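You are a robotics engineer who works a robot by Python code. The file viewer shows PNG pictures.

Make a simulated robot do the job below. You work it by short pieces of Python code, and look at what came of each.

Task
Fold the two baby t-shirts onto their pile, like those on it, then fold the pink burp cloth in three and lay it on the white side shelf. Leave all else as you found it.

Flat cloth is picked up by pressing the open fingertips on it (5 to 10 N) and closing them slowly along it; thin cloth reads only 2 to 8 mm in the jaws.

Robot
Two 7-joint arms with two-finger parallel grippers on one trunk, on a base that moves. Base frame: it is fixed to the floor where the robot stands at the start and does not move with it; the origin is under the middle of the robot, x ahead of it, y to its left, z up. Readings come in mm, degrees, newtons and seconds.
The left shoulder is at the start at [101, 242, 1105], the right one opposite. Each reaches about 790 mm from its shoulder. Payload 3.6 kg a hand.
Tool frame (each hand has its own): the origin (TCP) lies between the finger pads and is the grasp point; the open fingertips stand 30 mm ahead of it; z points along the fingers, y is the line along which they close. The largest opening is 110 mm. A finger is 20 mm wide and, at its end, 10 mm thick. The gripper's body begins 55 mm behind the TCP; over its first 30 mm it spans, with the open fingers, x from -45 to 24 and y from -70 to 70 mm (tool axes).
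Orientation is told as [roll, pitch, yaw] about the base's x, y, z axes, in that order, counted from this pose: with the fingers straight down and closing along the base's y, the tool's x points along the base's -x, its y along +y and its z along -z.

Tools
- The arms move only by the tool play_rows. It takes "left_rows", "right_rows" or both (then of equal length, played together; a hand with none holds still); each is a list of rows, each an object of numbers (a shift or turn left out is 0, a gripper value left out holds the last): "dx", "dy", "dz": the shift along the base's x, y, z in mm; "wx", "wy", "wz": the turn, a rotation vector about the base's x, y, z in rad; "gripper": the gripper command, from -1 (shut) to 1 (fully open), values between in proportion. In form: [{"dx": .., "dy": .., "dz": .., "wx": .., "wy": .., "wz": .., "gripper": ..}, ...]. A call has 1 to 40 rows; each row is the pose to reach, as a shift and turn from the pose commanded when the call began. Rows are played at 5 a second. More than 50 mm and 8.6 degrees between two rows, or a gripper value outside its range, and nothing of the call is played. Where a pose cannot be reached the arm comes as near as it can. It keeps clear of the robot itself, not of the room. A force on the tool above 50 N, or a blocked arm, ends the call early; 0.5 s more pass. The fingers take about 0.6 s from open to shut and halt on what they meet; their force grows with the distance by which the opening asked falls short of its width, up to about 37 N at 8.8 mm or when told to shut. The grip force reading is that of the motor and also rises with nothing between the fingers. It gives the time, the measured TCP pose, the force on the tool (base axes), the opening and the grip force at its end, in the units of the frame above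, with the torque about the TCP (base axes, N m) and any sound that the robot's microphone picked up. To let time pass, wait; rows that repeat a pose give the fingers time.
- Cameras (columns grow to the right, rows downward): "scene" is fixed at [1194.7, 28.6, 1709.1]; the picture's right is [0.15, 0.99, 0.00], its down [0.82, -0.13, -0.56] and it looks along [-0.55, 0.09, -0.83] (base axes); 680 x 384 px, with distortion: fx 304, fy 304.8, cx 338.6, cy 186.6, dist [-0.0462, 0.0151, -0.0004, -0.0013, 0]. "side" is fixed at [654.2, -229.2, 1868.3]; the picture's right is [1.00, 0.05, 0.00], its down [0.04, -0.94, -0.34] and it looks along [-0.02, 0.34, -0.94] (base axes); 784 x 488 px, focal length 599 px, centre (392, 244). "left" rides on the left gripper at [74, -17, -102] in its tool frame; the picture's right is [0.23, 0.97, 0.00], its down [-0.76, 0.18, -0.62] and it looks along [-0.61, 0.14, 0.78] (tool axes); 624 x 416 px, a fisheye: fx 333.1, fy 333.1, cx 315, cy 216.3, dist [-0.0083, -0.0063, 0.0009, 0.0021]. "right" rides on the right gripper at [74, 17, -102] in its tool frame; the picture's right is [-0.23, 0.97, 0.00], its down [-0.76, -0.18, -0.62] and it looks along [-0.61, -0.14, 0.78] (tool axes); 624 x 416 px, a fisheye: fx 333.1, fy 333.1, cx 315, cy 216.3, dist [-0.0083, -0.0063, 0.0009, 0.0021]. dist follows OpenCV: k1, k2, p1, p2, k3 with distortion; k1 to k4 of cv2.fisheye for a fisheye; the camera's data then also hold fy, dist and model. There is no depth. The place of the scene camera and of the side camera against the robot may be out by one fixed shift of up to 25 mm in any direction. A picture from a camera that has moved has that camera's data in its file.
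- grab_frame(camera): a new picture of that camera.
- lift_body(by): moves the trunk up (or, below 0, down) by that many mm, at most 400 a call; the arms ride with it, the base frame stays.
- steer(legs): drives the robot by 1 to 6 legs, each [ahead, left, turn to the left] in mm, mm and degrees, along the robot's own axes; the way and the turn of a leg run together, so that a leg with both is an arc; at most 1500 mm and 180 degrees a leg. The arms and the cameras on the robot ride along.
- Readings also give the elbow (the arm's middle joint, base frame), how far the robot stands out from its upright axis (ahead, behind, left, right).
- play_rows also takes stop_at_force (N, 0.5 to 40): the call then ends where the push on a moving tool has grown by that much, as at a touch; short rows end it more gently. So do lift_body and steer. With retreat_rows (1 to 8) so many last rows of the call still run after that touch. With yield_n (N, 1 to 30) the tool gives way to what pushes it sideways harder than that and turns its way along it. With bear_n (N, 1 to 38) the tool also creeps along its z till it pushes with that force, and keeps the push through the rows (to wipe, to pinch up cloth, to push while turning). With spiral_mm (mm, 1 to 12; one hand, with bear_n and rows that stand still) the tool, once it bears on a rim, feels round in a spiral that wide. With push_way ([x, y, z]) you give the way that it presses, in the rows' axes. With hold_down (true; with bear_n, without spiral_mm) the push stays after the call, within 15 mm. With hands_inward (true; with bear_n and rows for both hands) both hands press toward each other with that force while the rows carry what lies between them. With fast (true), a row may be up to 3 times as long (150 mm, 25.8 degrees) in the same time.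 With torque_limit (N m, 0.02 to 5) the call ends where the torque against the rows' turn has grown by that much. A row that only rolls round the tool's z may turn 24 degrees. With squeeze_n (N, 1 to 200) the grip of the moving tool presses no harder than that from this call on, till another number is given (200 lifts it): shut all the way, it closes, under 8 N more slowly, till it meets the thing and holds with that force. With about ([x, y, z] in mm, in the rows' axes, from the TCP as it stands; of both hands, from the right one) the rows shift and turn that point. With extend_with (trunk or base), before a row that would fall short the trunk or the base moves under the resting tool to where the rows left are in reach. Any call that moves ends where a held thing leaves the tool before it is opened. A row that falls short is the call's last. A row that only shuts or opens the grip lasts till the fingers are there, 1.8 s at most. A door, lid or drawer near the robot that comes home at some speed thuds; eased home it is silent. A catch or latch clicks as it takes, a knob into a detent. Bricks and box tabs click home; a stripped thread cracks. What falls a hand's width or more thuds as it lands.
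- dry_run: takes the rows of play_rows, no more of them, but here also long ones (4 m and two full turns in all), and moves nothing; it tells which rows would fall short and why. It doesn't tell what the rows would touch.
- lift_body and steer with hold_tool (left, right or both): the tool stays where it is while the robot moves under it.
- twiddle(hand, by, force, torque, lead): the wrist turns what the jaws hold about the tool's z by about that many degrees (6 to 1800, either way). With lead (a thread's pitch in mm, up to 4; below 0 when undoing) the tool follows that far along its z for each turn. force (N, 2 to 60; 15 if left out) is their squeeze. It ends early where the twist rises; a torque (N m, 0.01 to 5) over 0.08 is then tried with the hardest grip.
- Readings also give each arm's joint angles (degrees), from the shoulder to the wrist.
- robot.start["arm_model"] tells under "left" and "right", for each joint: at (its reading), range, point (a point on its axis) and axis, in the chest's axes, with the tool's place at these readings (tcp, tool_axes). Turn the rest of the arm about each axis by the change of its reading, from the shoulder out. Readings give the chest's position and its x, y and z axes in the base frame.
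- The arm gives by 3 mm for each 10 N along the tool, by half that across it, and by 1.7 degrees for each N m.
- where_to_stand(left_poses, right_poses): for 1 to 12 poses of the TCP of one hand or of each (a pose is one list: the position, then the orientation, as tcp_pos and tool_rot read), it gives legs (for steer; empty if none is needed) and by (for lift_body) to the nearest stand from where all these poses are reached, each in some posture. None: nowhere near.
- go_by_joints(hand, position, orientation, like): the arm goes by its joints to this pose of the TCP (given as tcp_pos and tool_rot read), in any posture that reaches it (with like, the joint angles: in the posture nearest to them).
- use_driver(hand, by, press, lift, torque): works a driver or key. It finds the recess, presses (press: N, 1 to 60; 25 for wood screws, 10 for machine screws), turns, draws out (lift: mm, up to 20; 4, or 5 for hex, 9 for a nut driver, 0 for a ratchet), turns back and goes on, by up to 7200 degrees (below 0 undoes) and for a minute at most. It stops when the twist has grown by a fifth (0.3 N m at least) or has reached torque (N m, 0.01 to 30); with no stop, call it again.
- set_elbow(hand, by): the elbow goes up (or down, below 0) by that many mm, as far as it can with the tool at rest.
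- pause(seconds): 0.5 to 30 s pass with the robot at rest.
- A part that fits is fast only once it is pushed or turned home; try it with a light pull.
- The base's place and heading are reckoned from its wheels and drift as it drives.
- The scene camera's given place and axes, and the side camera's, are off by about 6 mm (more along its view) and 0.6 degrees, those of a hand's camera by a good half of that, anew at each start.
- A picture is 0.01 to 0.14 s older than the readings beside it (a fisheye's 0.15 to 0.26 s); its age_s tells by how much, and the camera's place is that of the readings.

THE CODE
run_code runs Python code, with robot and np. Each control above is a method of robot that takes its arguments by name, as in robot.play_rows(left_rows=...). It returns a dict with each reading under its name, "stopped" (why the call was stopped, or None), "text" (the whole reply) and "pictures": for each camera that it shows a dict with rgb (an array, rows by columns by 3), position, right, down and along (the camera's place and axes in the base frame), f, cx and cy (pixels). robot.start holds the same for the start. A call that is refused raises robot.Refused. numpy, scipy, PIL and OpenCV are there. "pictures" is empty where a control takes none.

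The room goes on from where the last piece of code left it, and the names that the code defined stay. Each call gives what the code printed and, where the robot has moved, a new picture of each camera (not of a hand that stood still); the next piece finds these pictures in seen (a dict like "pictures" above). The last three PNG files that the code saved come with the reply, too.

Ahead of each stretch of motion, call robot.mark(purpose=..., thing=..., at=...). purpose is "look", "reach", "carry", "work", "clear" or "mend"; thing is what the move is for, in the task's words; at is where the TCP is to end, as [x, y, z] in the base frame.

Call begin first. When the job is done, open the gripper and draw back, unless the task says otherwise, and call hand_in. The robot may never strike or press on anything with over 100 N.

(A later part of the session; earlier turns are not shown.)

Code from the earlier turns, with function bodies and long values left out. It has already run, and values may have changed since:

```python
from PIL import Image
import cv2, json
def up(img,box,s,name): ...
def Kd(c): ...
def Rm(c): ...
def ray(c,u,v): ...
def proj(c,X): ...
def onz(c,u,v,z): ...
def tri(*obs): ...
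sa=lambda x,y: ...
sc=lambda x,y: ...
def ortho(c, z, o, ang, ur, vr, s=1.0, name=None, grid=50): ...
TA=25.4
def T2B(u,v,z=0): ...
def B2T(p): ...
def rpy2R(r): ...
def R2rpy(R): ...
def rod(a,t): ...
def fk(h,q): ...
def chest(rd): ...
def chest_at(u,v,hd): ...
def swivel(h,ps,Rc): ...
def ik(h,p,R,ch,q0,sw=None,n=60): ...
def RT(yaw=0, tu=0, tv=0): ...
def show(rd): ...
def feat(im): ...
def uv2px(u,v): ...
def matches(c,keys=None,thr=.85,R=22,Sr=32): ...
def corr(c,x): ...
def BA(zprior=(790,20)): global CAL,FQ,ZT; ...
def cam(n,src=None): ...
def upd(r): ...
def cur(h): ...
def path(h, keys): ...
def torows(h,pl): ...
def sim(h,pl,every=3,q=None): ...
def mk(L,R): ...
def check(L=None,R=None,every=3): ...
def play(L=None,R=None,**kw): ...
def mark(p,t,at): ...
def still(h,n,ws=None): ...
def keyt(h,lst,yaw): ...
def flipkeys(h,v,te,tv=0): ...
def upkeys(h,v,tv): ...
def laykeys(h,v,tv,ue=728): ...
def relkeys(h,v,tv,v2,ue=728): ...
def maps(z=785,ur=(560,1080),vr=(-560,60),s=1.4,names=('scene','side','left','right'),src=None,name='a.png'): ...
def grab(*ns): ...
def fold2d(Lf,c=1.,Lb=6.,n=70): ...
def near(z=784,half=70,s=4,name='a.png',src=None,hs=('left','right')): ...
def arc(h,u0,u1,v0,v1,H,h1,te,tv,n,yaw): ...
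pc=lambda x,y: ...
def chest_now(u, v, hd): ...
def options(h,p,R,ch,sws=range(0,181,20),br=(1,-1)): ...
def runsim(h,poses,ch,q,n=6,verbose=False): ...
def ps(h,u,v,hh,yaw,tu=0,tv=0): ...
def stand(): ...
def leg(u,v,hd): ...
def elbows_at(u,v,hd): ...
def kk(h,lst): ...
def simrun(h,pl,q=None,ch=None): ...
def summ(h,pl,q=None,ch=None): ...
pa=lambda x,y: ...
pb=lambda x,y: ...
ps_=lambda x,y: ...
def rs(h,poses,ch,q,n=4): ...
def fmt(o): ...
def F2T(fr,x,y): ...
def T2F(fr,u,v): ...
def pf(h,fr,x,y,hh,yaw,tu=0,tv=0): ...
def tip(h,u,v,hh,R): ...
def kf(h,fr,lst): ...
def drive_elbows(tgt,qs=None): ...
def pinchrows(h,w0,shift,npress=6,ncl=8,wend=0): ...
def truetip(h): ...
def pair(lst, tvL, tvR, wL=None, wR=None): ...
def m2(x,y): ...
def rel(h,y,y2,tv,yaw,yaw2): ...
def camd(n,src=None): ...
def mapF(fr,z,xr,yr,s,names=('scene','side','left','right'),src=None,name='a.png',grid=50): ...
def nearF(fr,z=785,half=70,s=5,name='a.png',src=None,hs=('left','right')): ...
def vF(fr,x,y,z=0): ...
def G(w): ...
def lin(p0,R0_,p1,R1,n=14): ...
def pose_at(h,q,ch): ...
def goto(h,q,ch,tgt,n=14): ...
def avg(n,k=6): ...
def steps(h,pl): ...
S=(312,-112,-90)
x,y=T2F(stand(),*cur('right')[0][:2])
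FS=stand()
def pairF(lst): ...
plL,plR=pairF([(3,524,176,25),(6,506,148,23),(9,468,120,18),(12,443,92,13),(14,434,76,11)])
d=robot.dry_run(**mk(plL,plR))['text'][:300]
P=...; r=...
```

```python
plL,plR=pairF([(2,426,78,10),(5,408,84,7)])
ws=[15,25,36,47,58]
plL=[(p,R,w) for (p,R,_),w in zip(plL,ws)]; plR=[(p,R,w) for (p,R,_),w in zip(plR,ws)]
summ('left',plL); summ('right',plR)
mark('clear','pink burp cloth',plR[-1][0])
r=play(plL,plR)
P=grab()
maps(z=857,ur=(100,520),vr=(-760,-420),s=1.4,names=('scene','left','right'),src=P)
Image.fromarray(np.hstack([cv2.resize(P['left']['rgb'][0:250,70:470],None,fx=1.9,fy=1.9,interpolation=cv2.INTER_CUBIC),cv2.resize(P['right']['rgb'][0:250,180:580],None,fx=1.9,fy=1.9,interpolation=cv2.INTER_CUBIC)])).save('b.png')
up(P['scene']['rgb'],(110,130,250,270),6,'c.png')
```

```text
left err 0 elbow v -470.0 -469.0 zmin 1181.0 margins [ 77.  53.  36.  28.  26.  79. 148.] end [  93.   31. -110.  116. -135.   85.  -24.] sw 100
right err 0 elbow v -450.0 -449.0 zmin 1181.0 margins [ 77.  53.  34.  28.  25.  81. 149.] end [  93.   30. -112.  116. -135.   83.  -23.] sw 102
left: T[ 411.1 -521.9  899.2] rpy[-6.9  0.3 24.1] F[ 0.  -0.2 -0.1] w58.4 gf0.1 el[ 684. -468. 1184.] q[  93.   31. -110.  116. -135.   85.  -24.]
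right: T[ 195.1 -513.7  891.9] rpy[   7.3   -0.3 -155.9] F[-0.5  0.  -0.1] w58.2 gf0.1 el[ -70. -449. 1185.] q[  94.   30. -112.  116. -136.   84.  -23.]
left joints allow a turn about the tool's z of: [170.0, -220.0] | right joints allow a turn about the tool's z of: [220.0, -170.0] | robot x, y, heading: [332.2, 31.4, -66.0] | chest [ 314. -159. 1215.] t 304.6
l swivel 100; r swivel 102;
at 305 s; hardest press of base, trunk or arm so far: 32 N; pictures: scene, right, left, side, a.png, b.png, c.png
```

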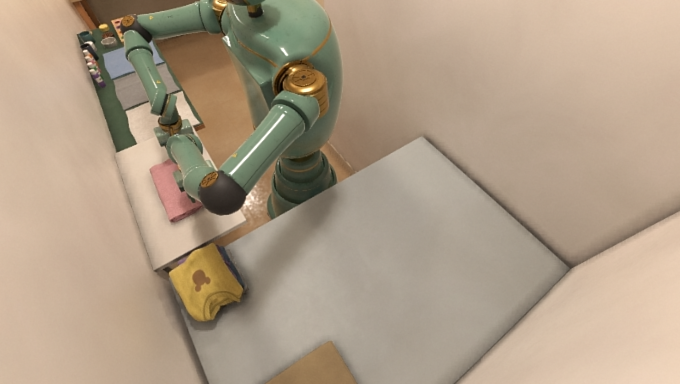

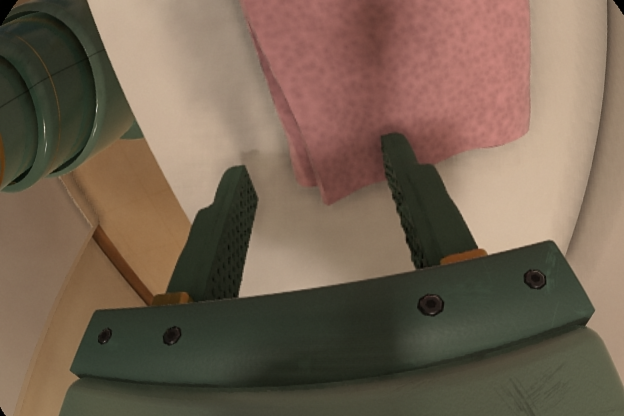

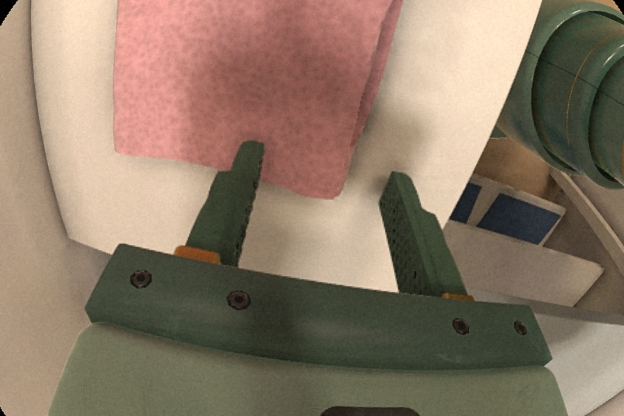

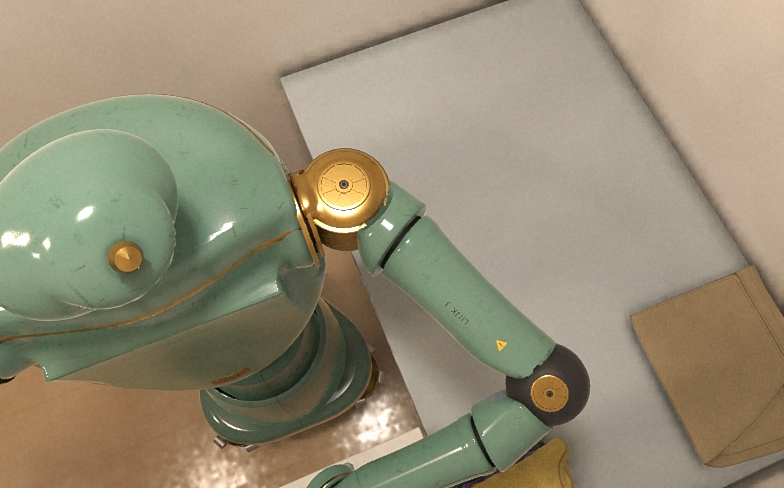

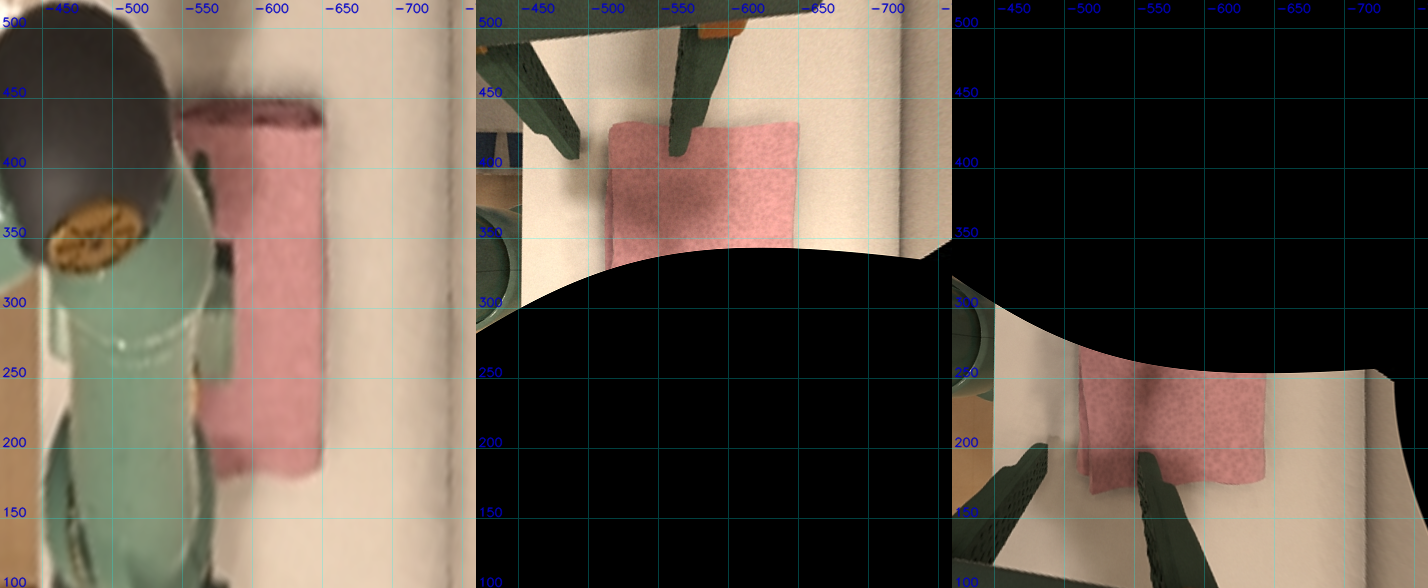

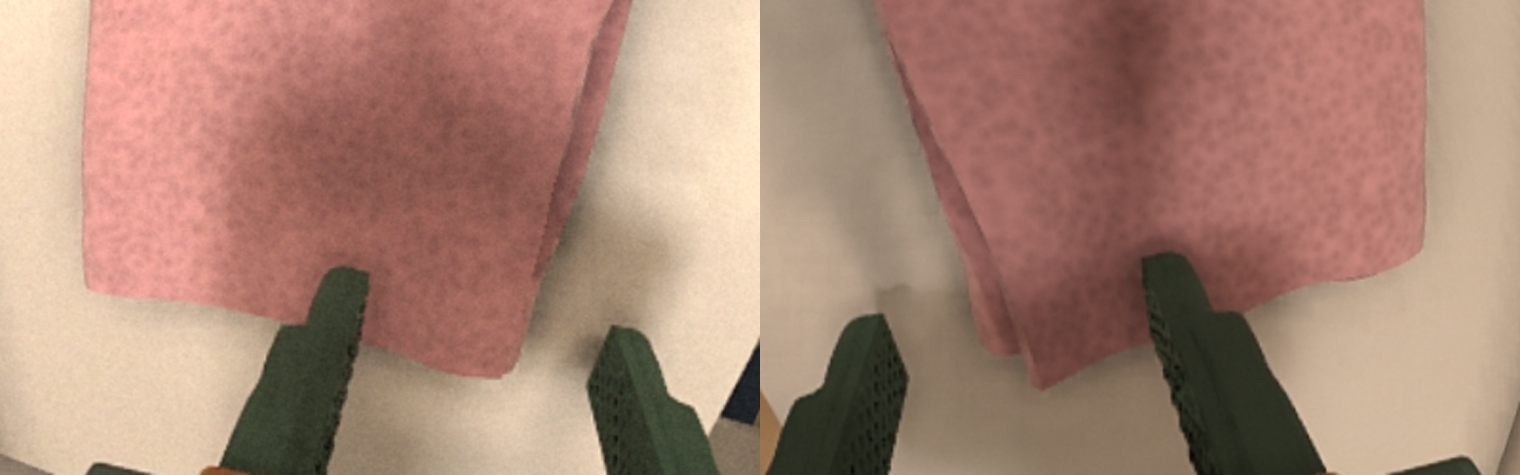

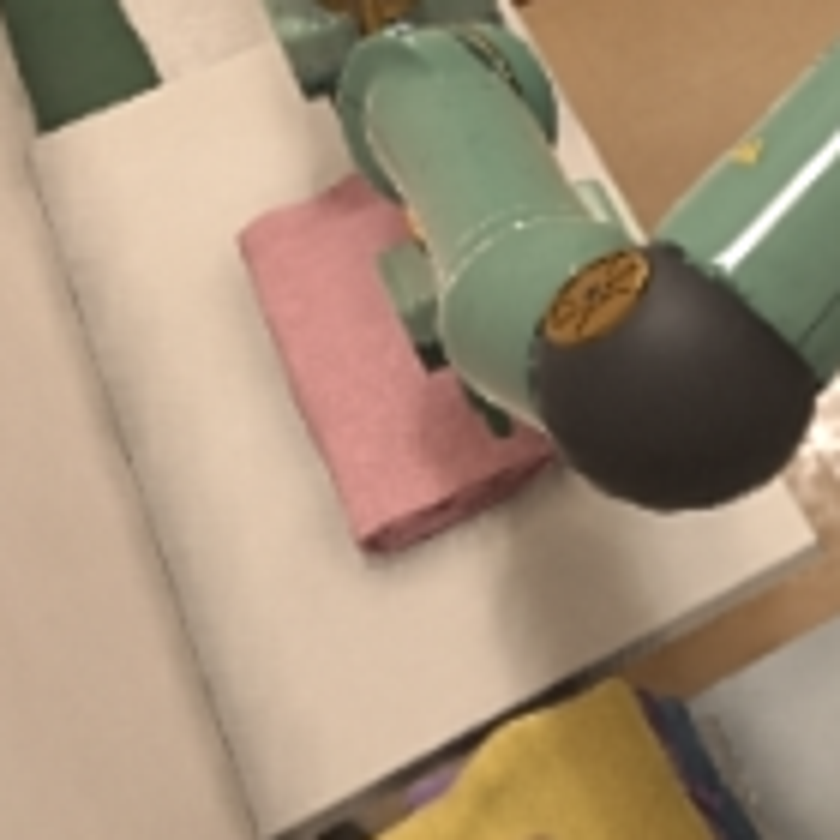

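```python
plL=kf('left',FS,[(3,404,112,135,90,5,0,66),(9,372,150,280,90,0,0,90)])
plR=kf('right',FS,[(3,404,-112,135,-90,5,0,66),(9,372,-150,280,-90,0,0,90)])
summ('left',plL); summ('right',plR); print(steps('left',plL))
d=robot.dry_run(**mk(plL,plR))['text'][:300]; print(d)
if 'every row' in d:
    mark('clear','pink burp cloth',plR[-1][0])
    r=play(plL,plR)
    PF={n:avg(n,4) for n in ('scene','side','left','right')}
    maps(z=860,ur=(100,820),vr=(-760,-420),s=1.3,names=('scene','left','right'),src=PF)
    up(PF['scene']['rgb'],(110,130,290,340),5,'c.png')
    up(PF['left']['rgb'],(0,0,624,416),1.8,'b.png')
```

```text
left err 0 elbow v -468.0 -426.0 zmin 1194.0 margins [ 53.  54.  38.  19.  31.  59. 130.] end [ 117.   42.  -98.  125. -107.  105.  -42.] sw 100
right err 0 elbow v -449.0 -402.0 zmin 1194.0 margins [ 52.  54.  36.  18.  31.  61. 131.] end [ 118.   42.  -99.  126. -107.  103.  -41.] sw 101
30.0
every row is in reach
left: T[ 454.  -491.1 1095.1] rpy[ 0.1  0.  23.8] F[-0.2 -0.1 -0.3] w90.2 gf0.1 el[ 736. -426. 1295.] q[ 117.   42.  -98.  125. -108.  105.  -42.]
right: T[ 155.  -480.9 1088.5] rpy[  -0.1    0.1 -156.1] F[-0.7  0.1 -0.4] w89.7 gf0.0 el[-124. -403. 1295.] q[ 117.   42.  -99.  126. -107.  103.  -41.]
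left joints allow a turn about the tool's z of: [130.0, -250.0] | right joints allow a turn about the tool's z of: [250.0, -130.0] | robot x, y, heading: [332.2, 31.4, -66.0] | chest [ 314. -159. 1215.] t 306.9
l swivel 100; r swivel 100;
at 307 s; hardest press of base, trunk or arm so far: 32 N; pictures: scene, right, left, side, a.png, c.png, b.png
```

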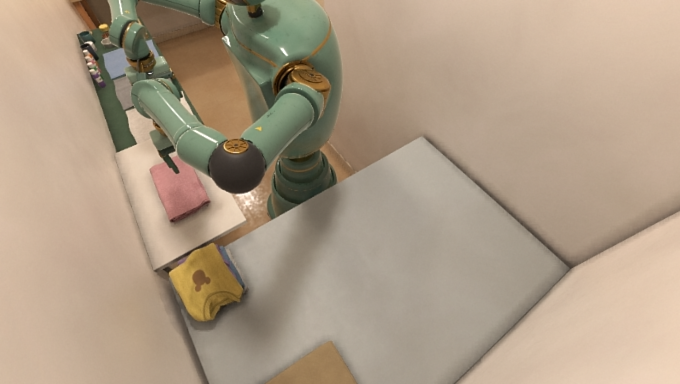

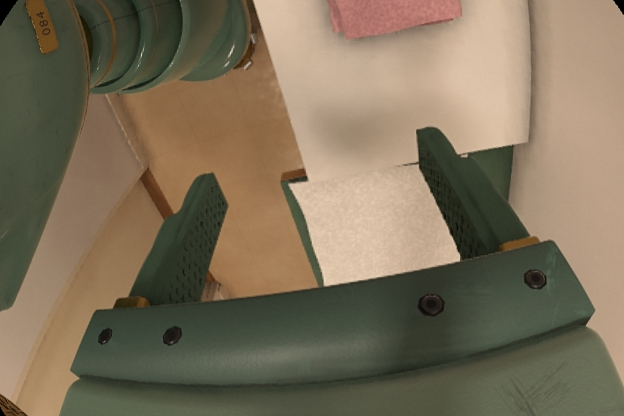

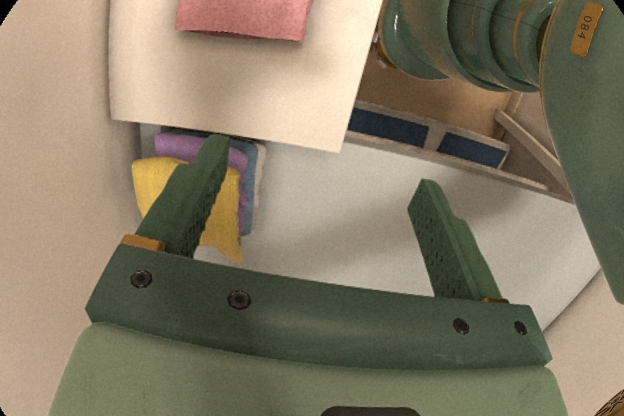

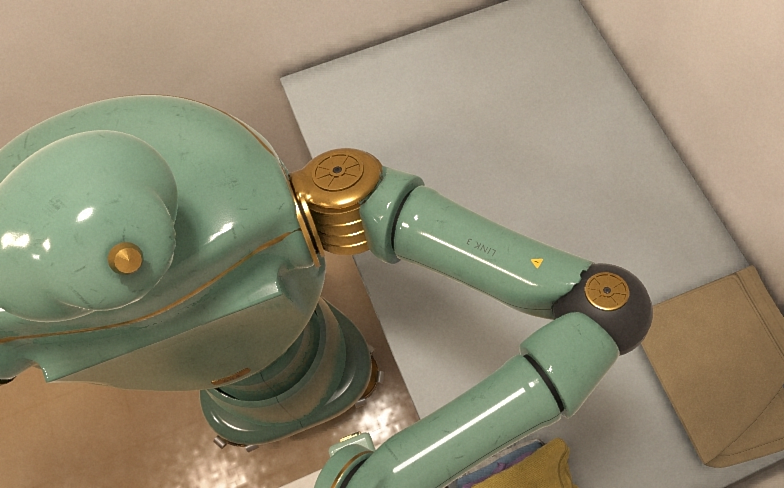

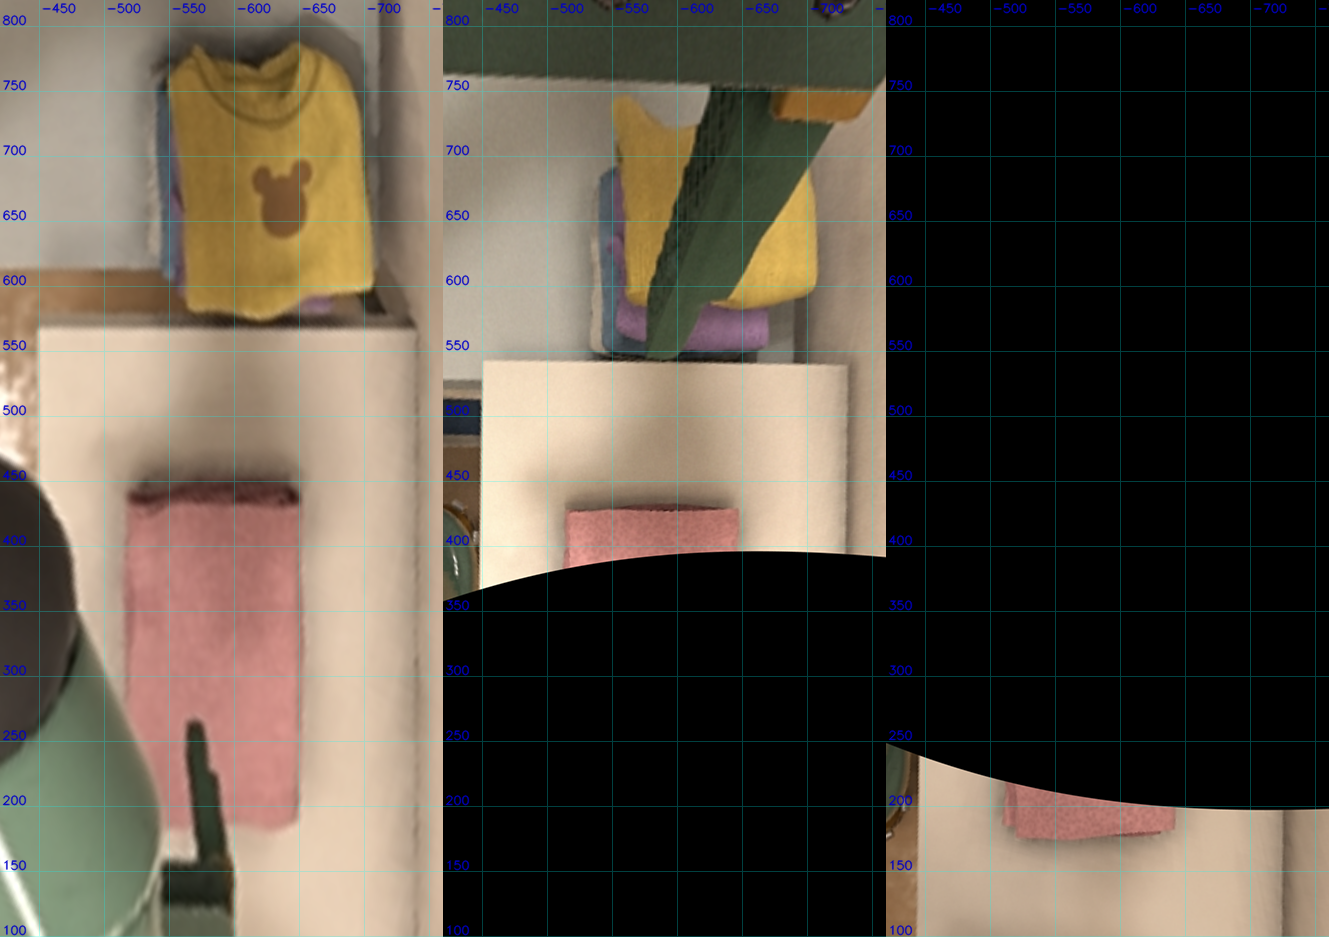

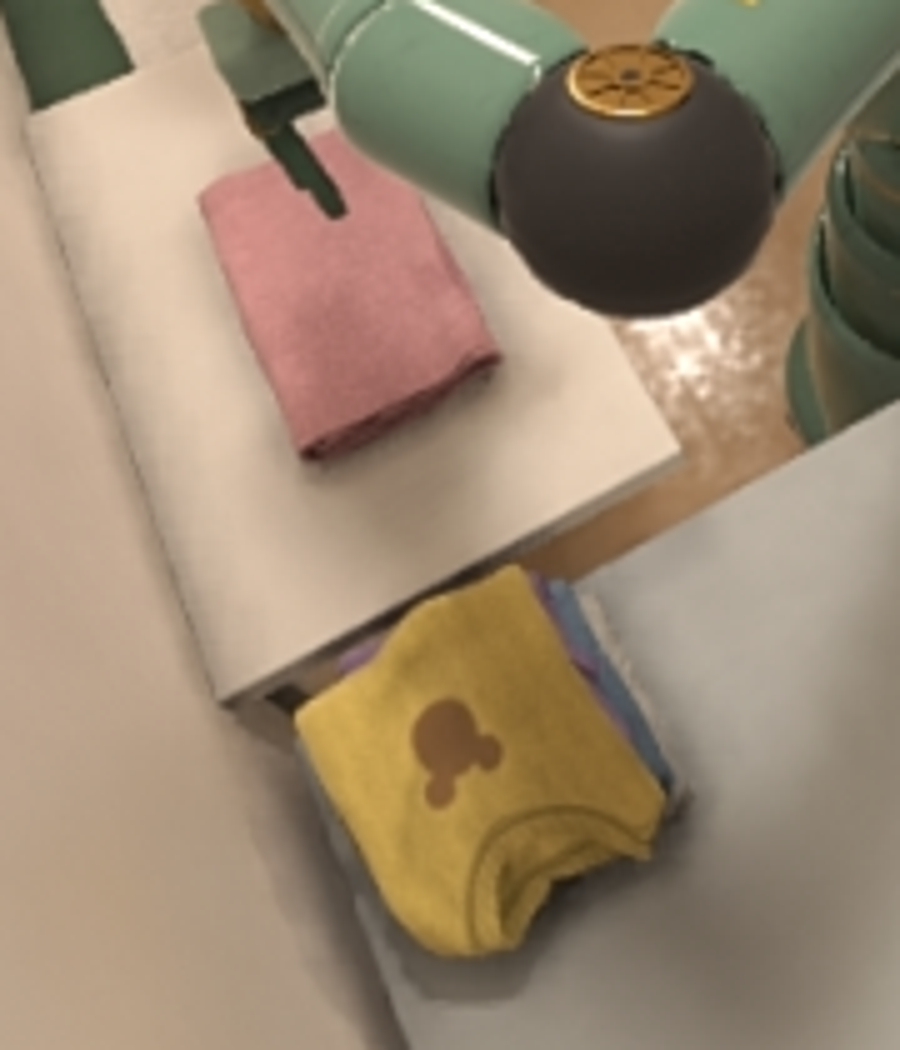

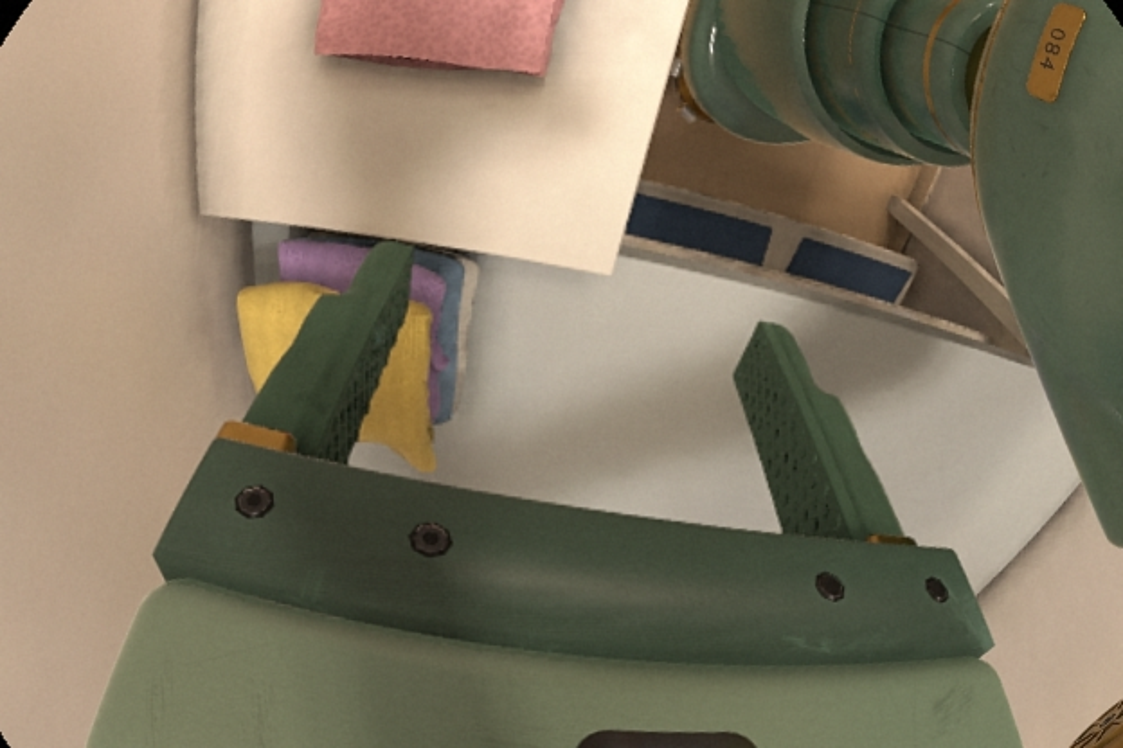

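```python
S0=robot.start['pictures']
a=np.vstack([S0['scene']['rgb'],PF['scene']['rgb']]); Image.fromarray(cv2.resize(a[:,40:440],None,fx=1.8,fy=1.8,interpolation=cv2.INTER_CUBIC)).save('a.png')
b=np.hstack([S0['side']['rgb'][230:488,420:784],PF['side']['rgb'][230:488,420:784]]); Image.fromarray(cv2.resize(b,None,fx=2,fy=2,interpolation=cv2.INTER_CUBIC)).save('b.png')
ims=[ortho(cam('scene',S0),812,(0,0),TA,(540,820),(-750,-500),2.4,None,50),ortho(cam('scene',PF),862,(0,0),TA,(540,820),(-750,-500),2.4,None,50)]
Image.fromarray(np.hstack(ims)).save('c.png')
```

```text
at 307 s; hardest press of base, trunk or arm so far: 32 N; pictures: a.png, b.png, c.png
```

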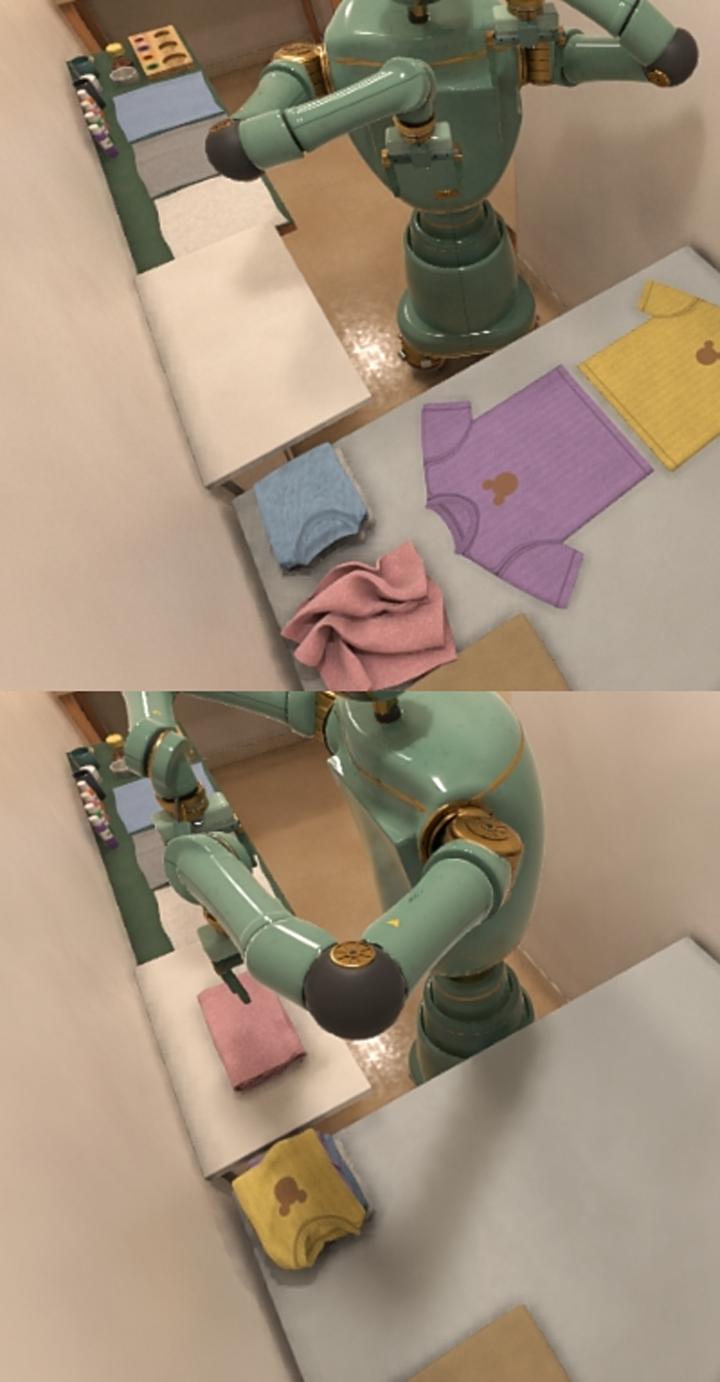

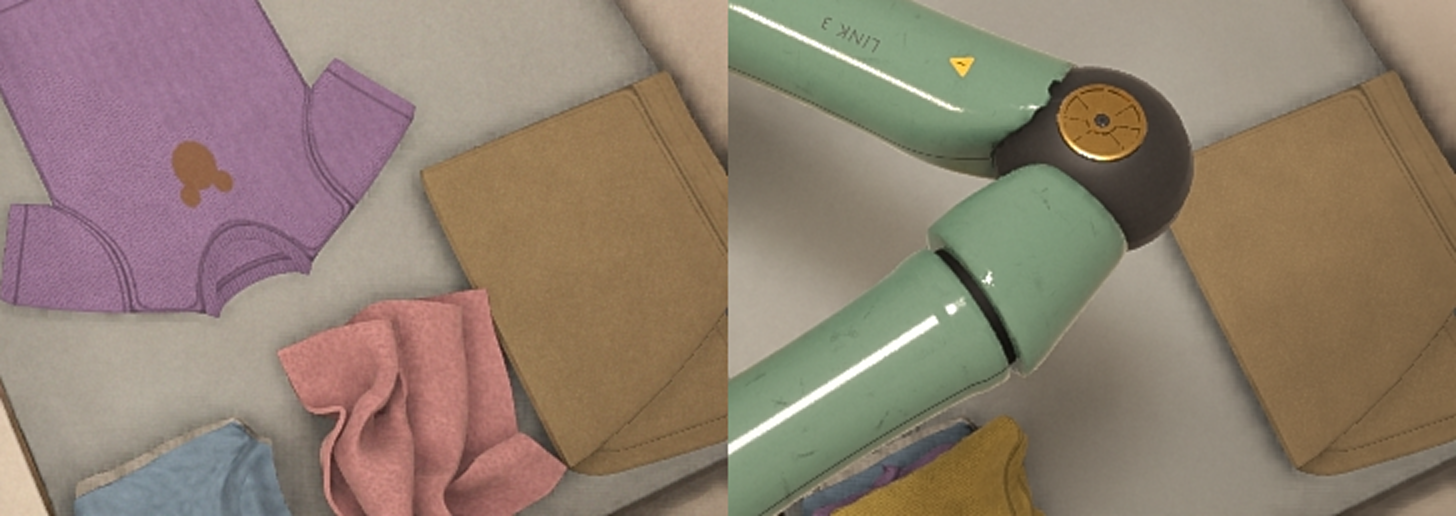

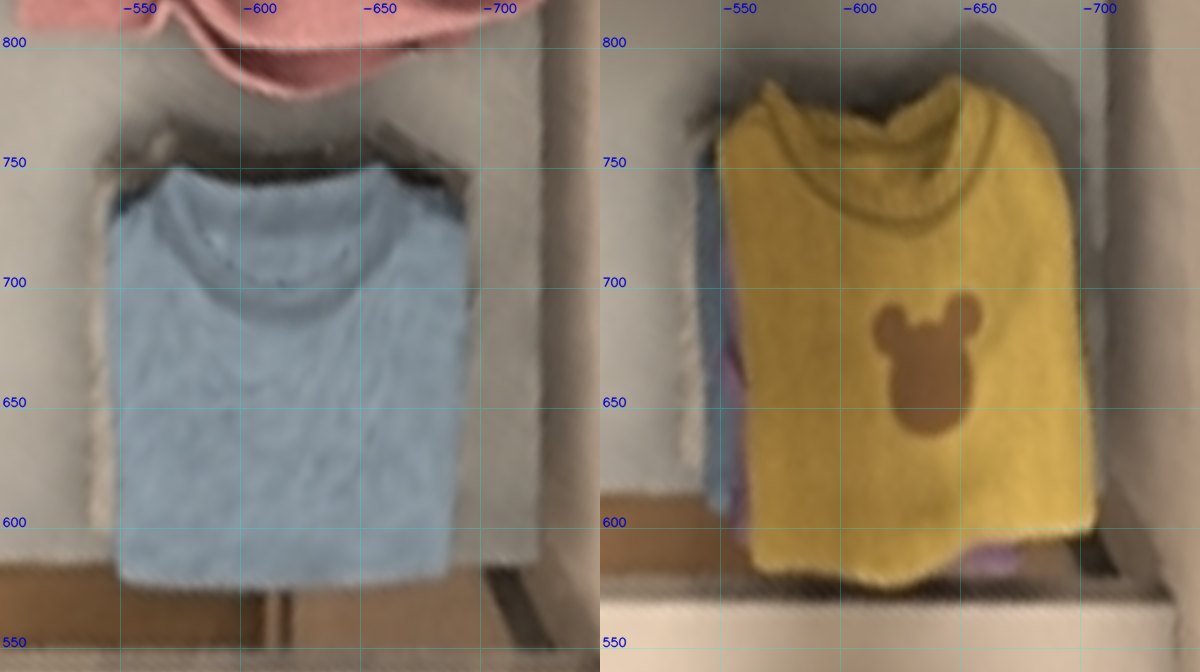

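Request:
hand_in()

```text
Handed in.
```

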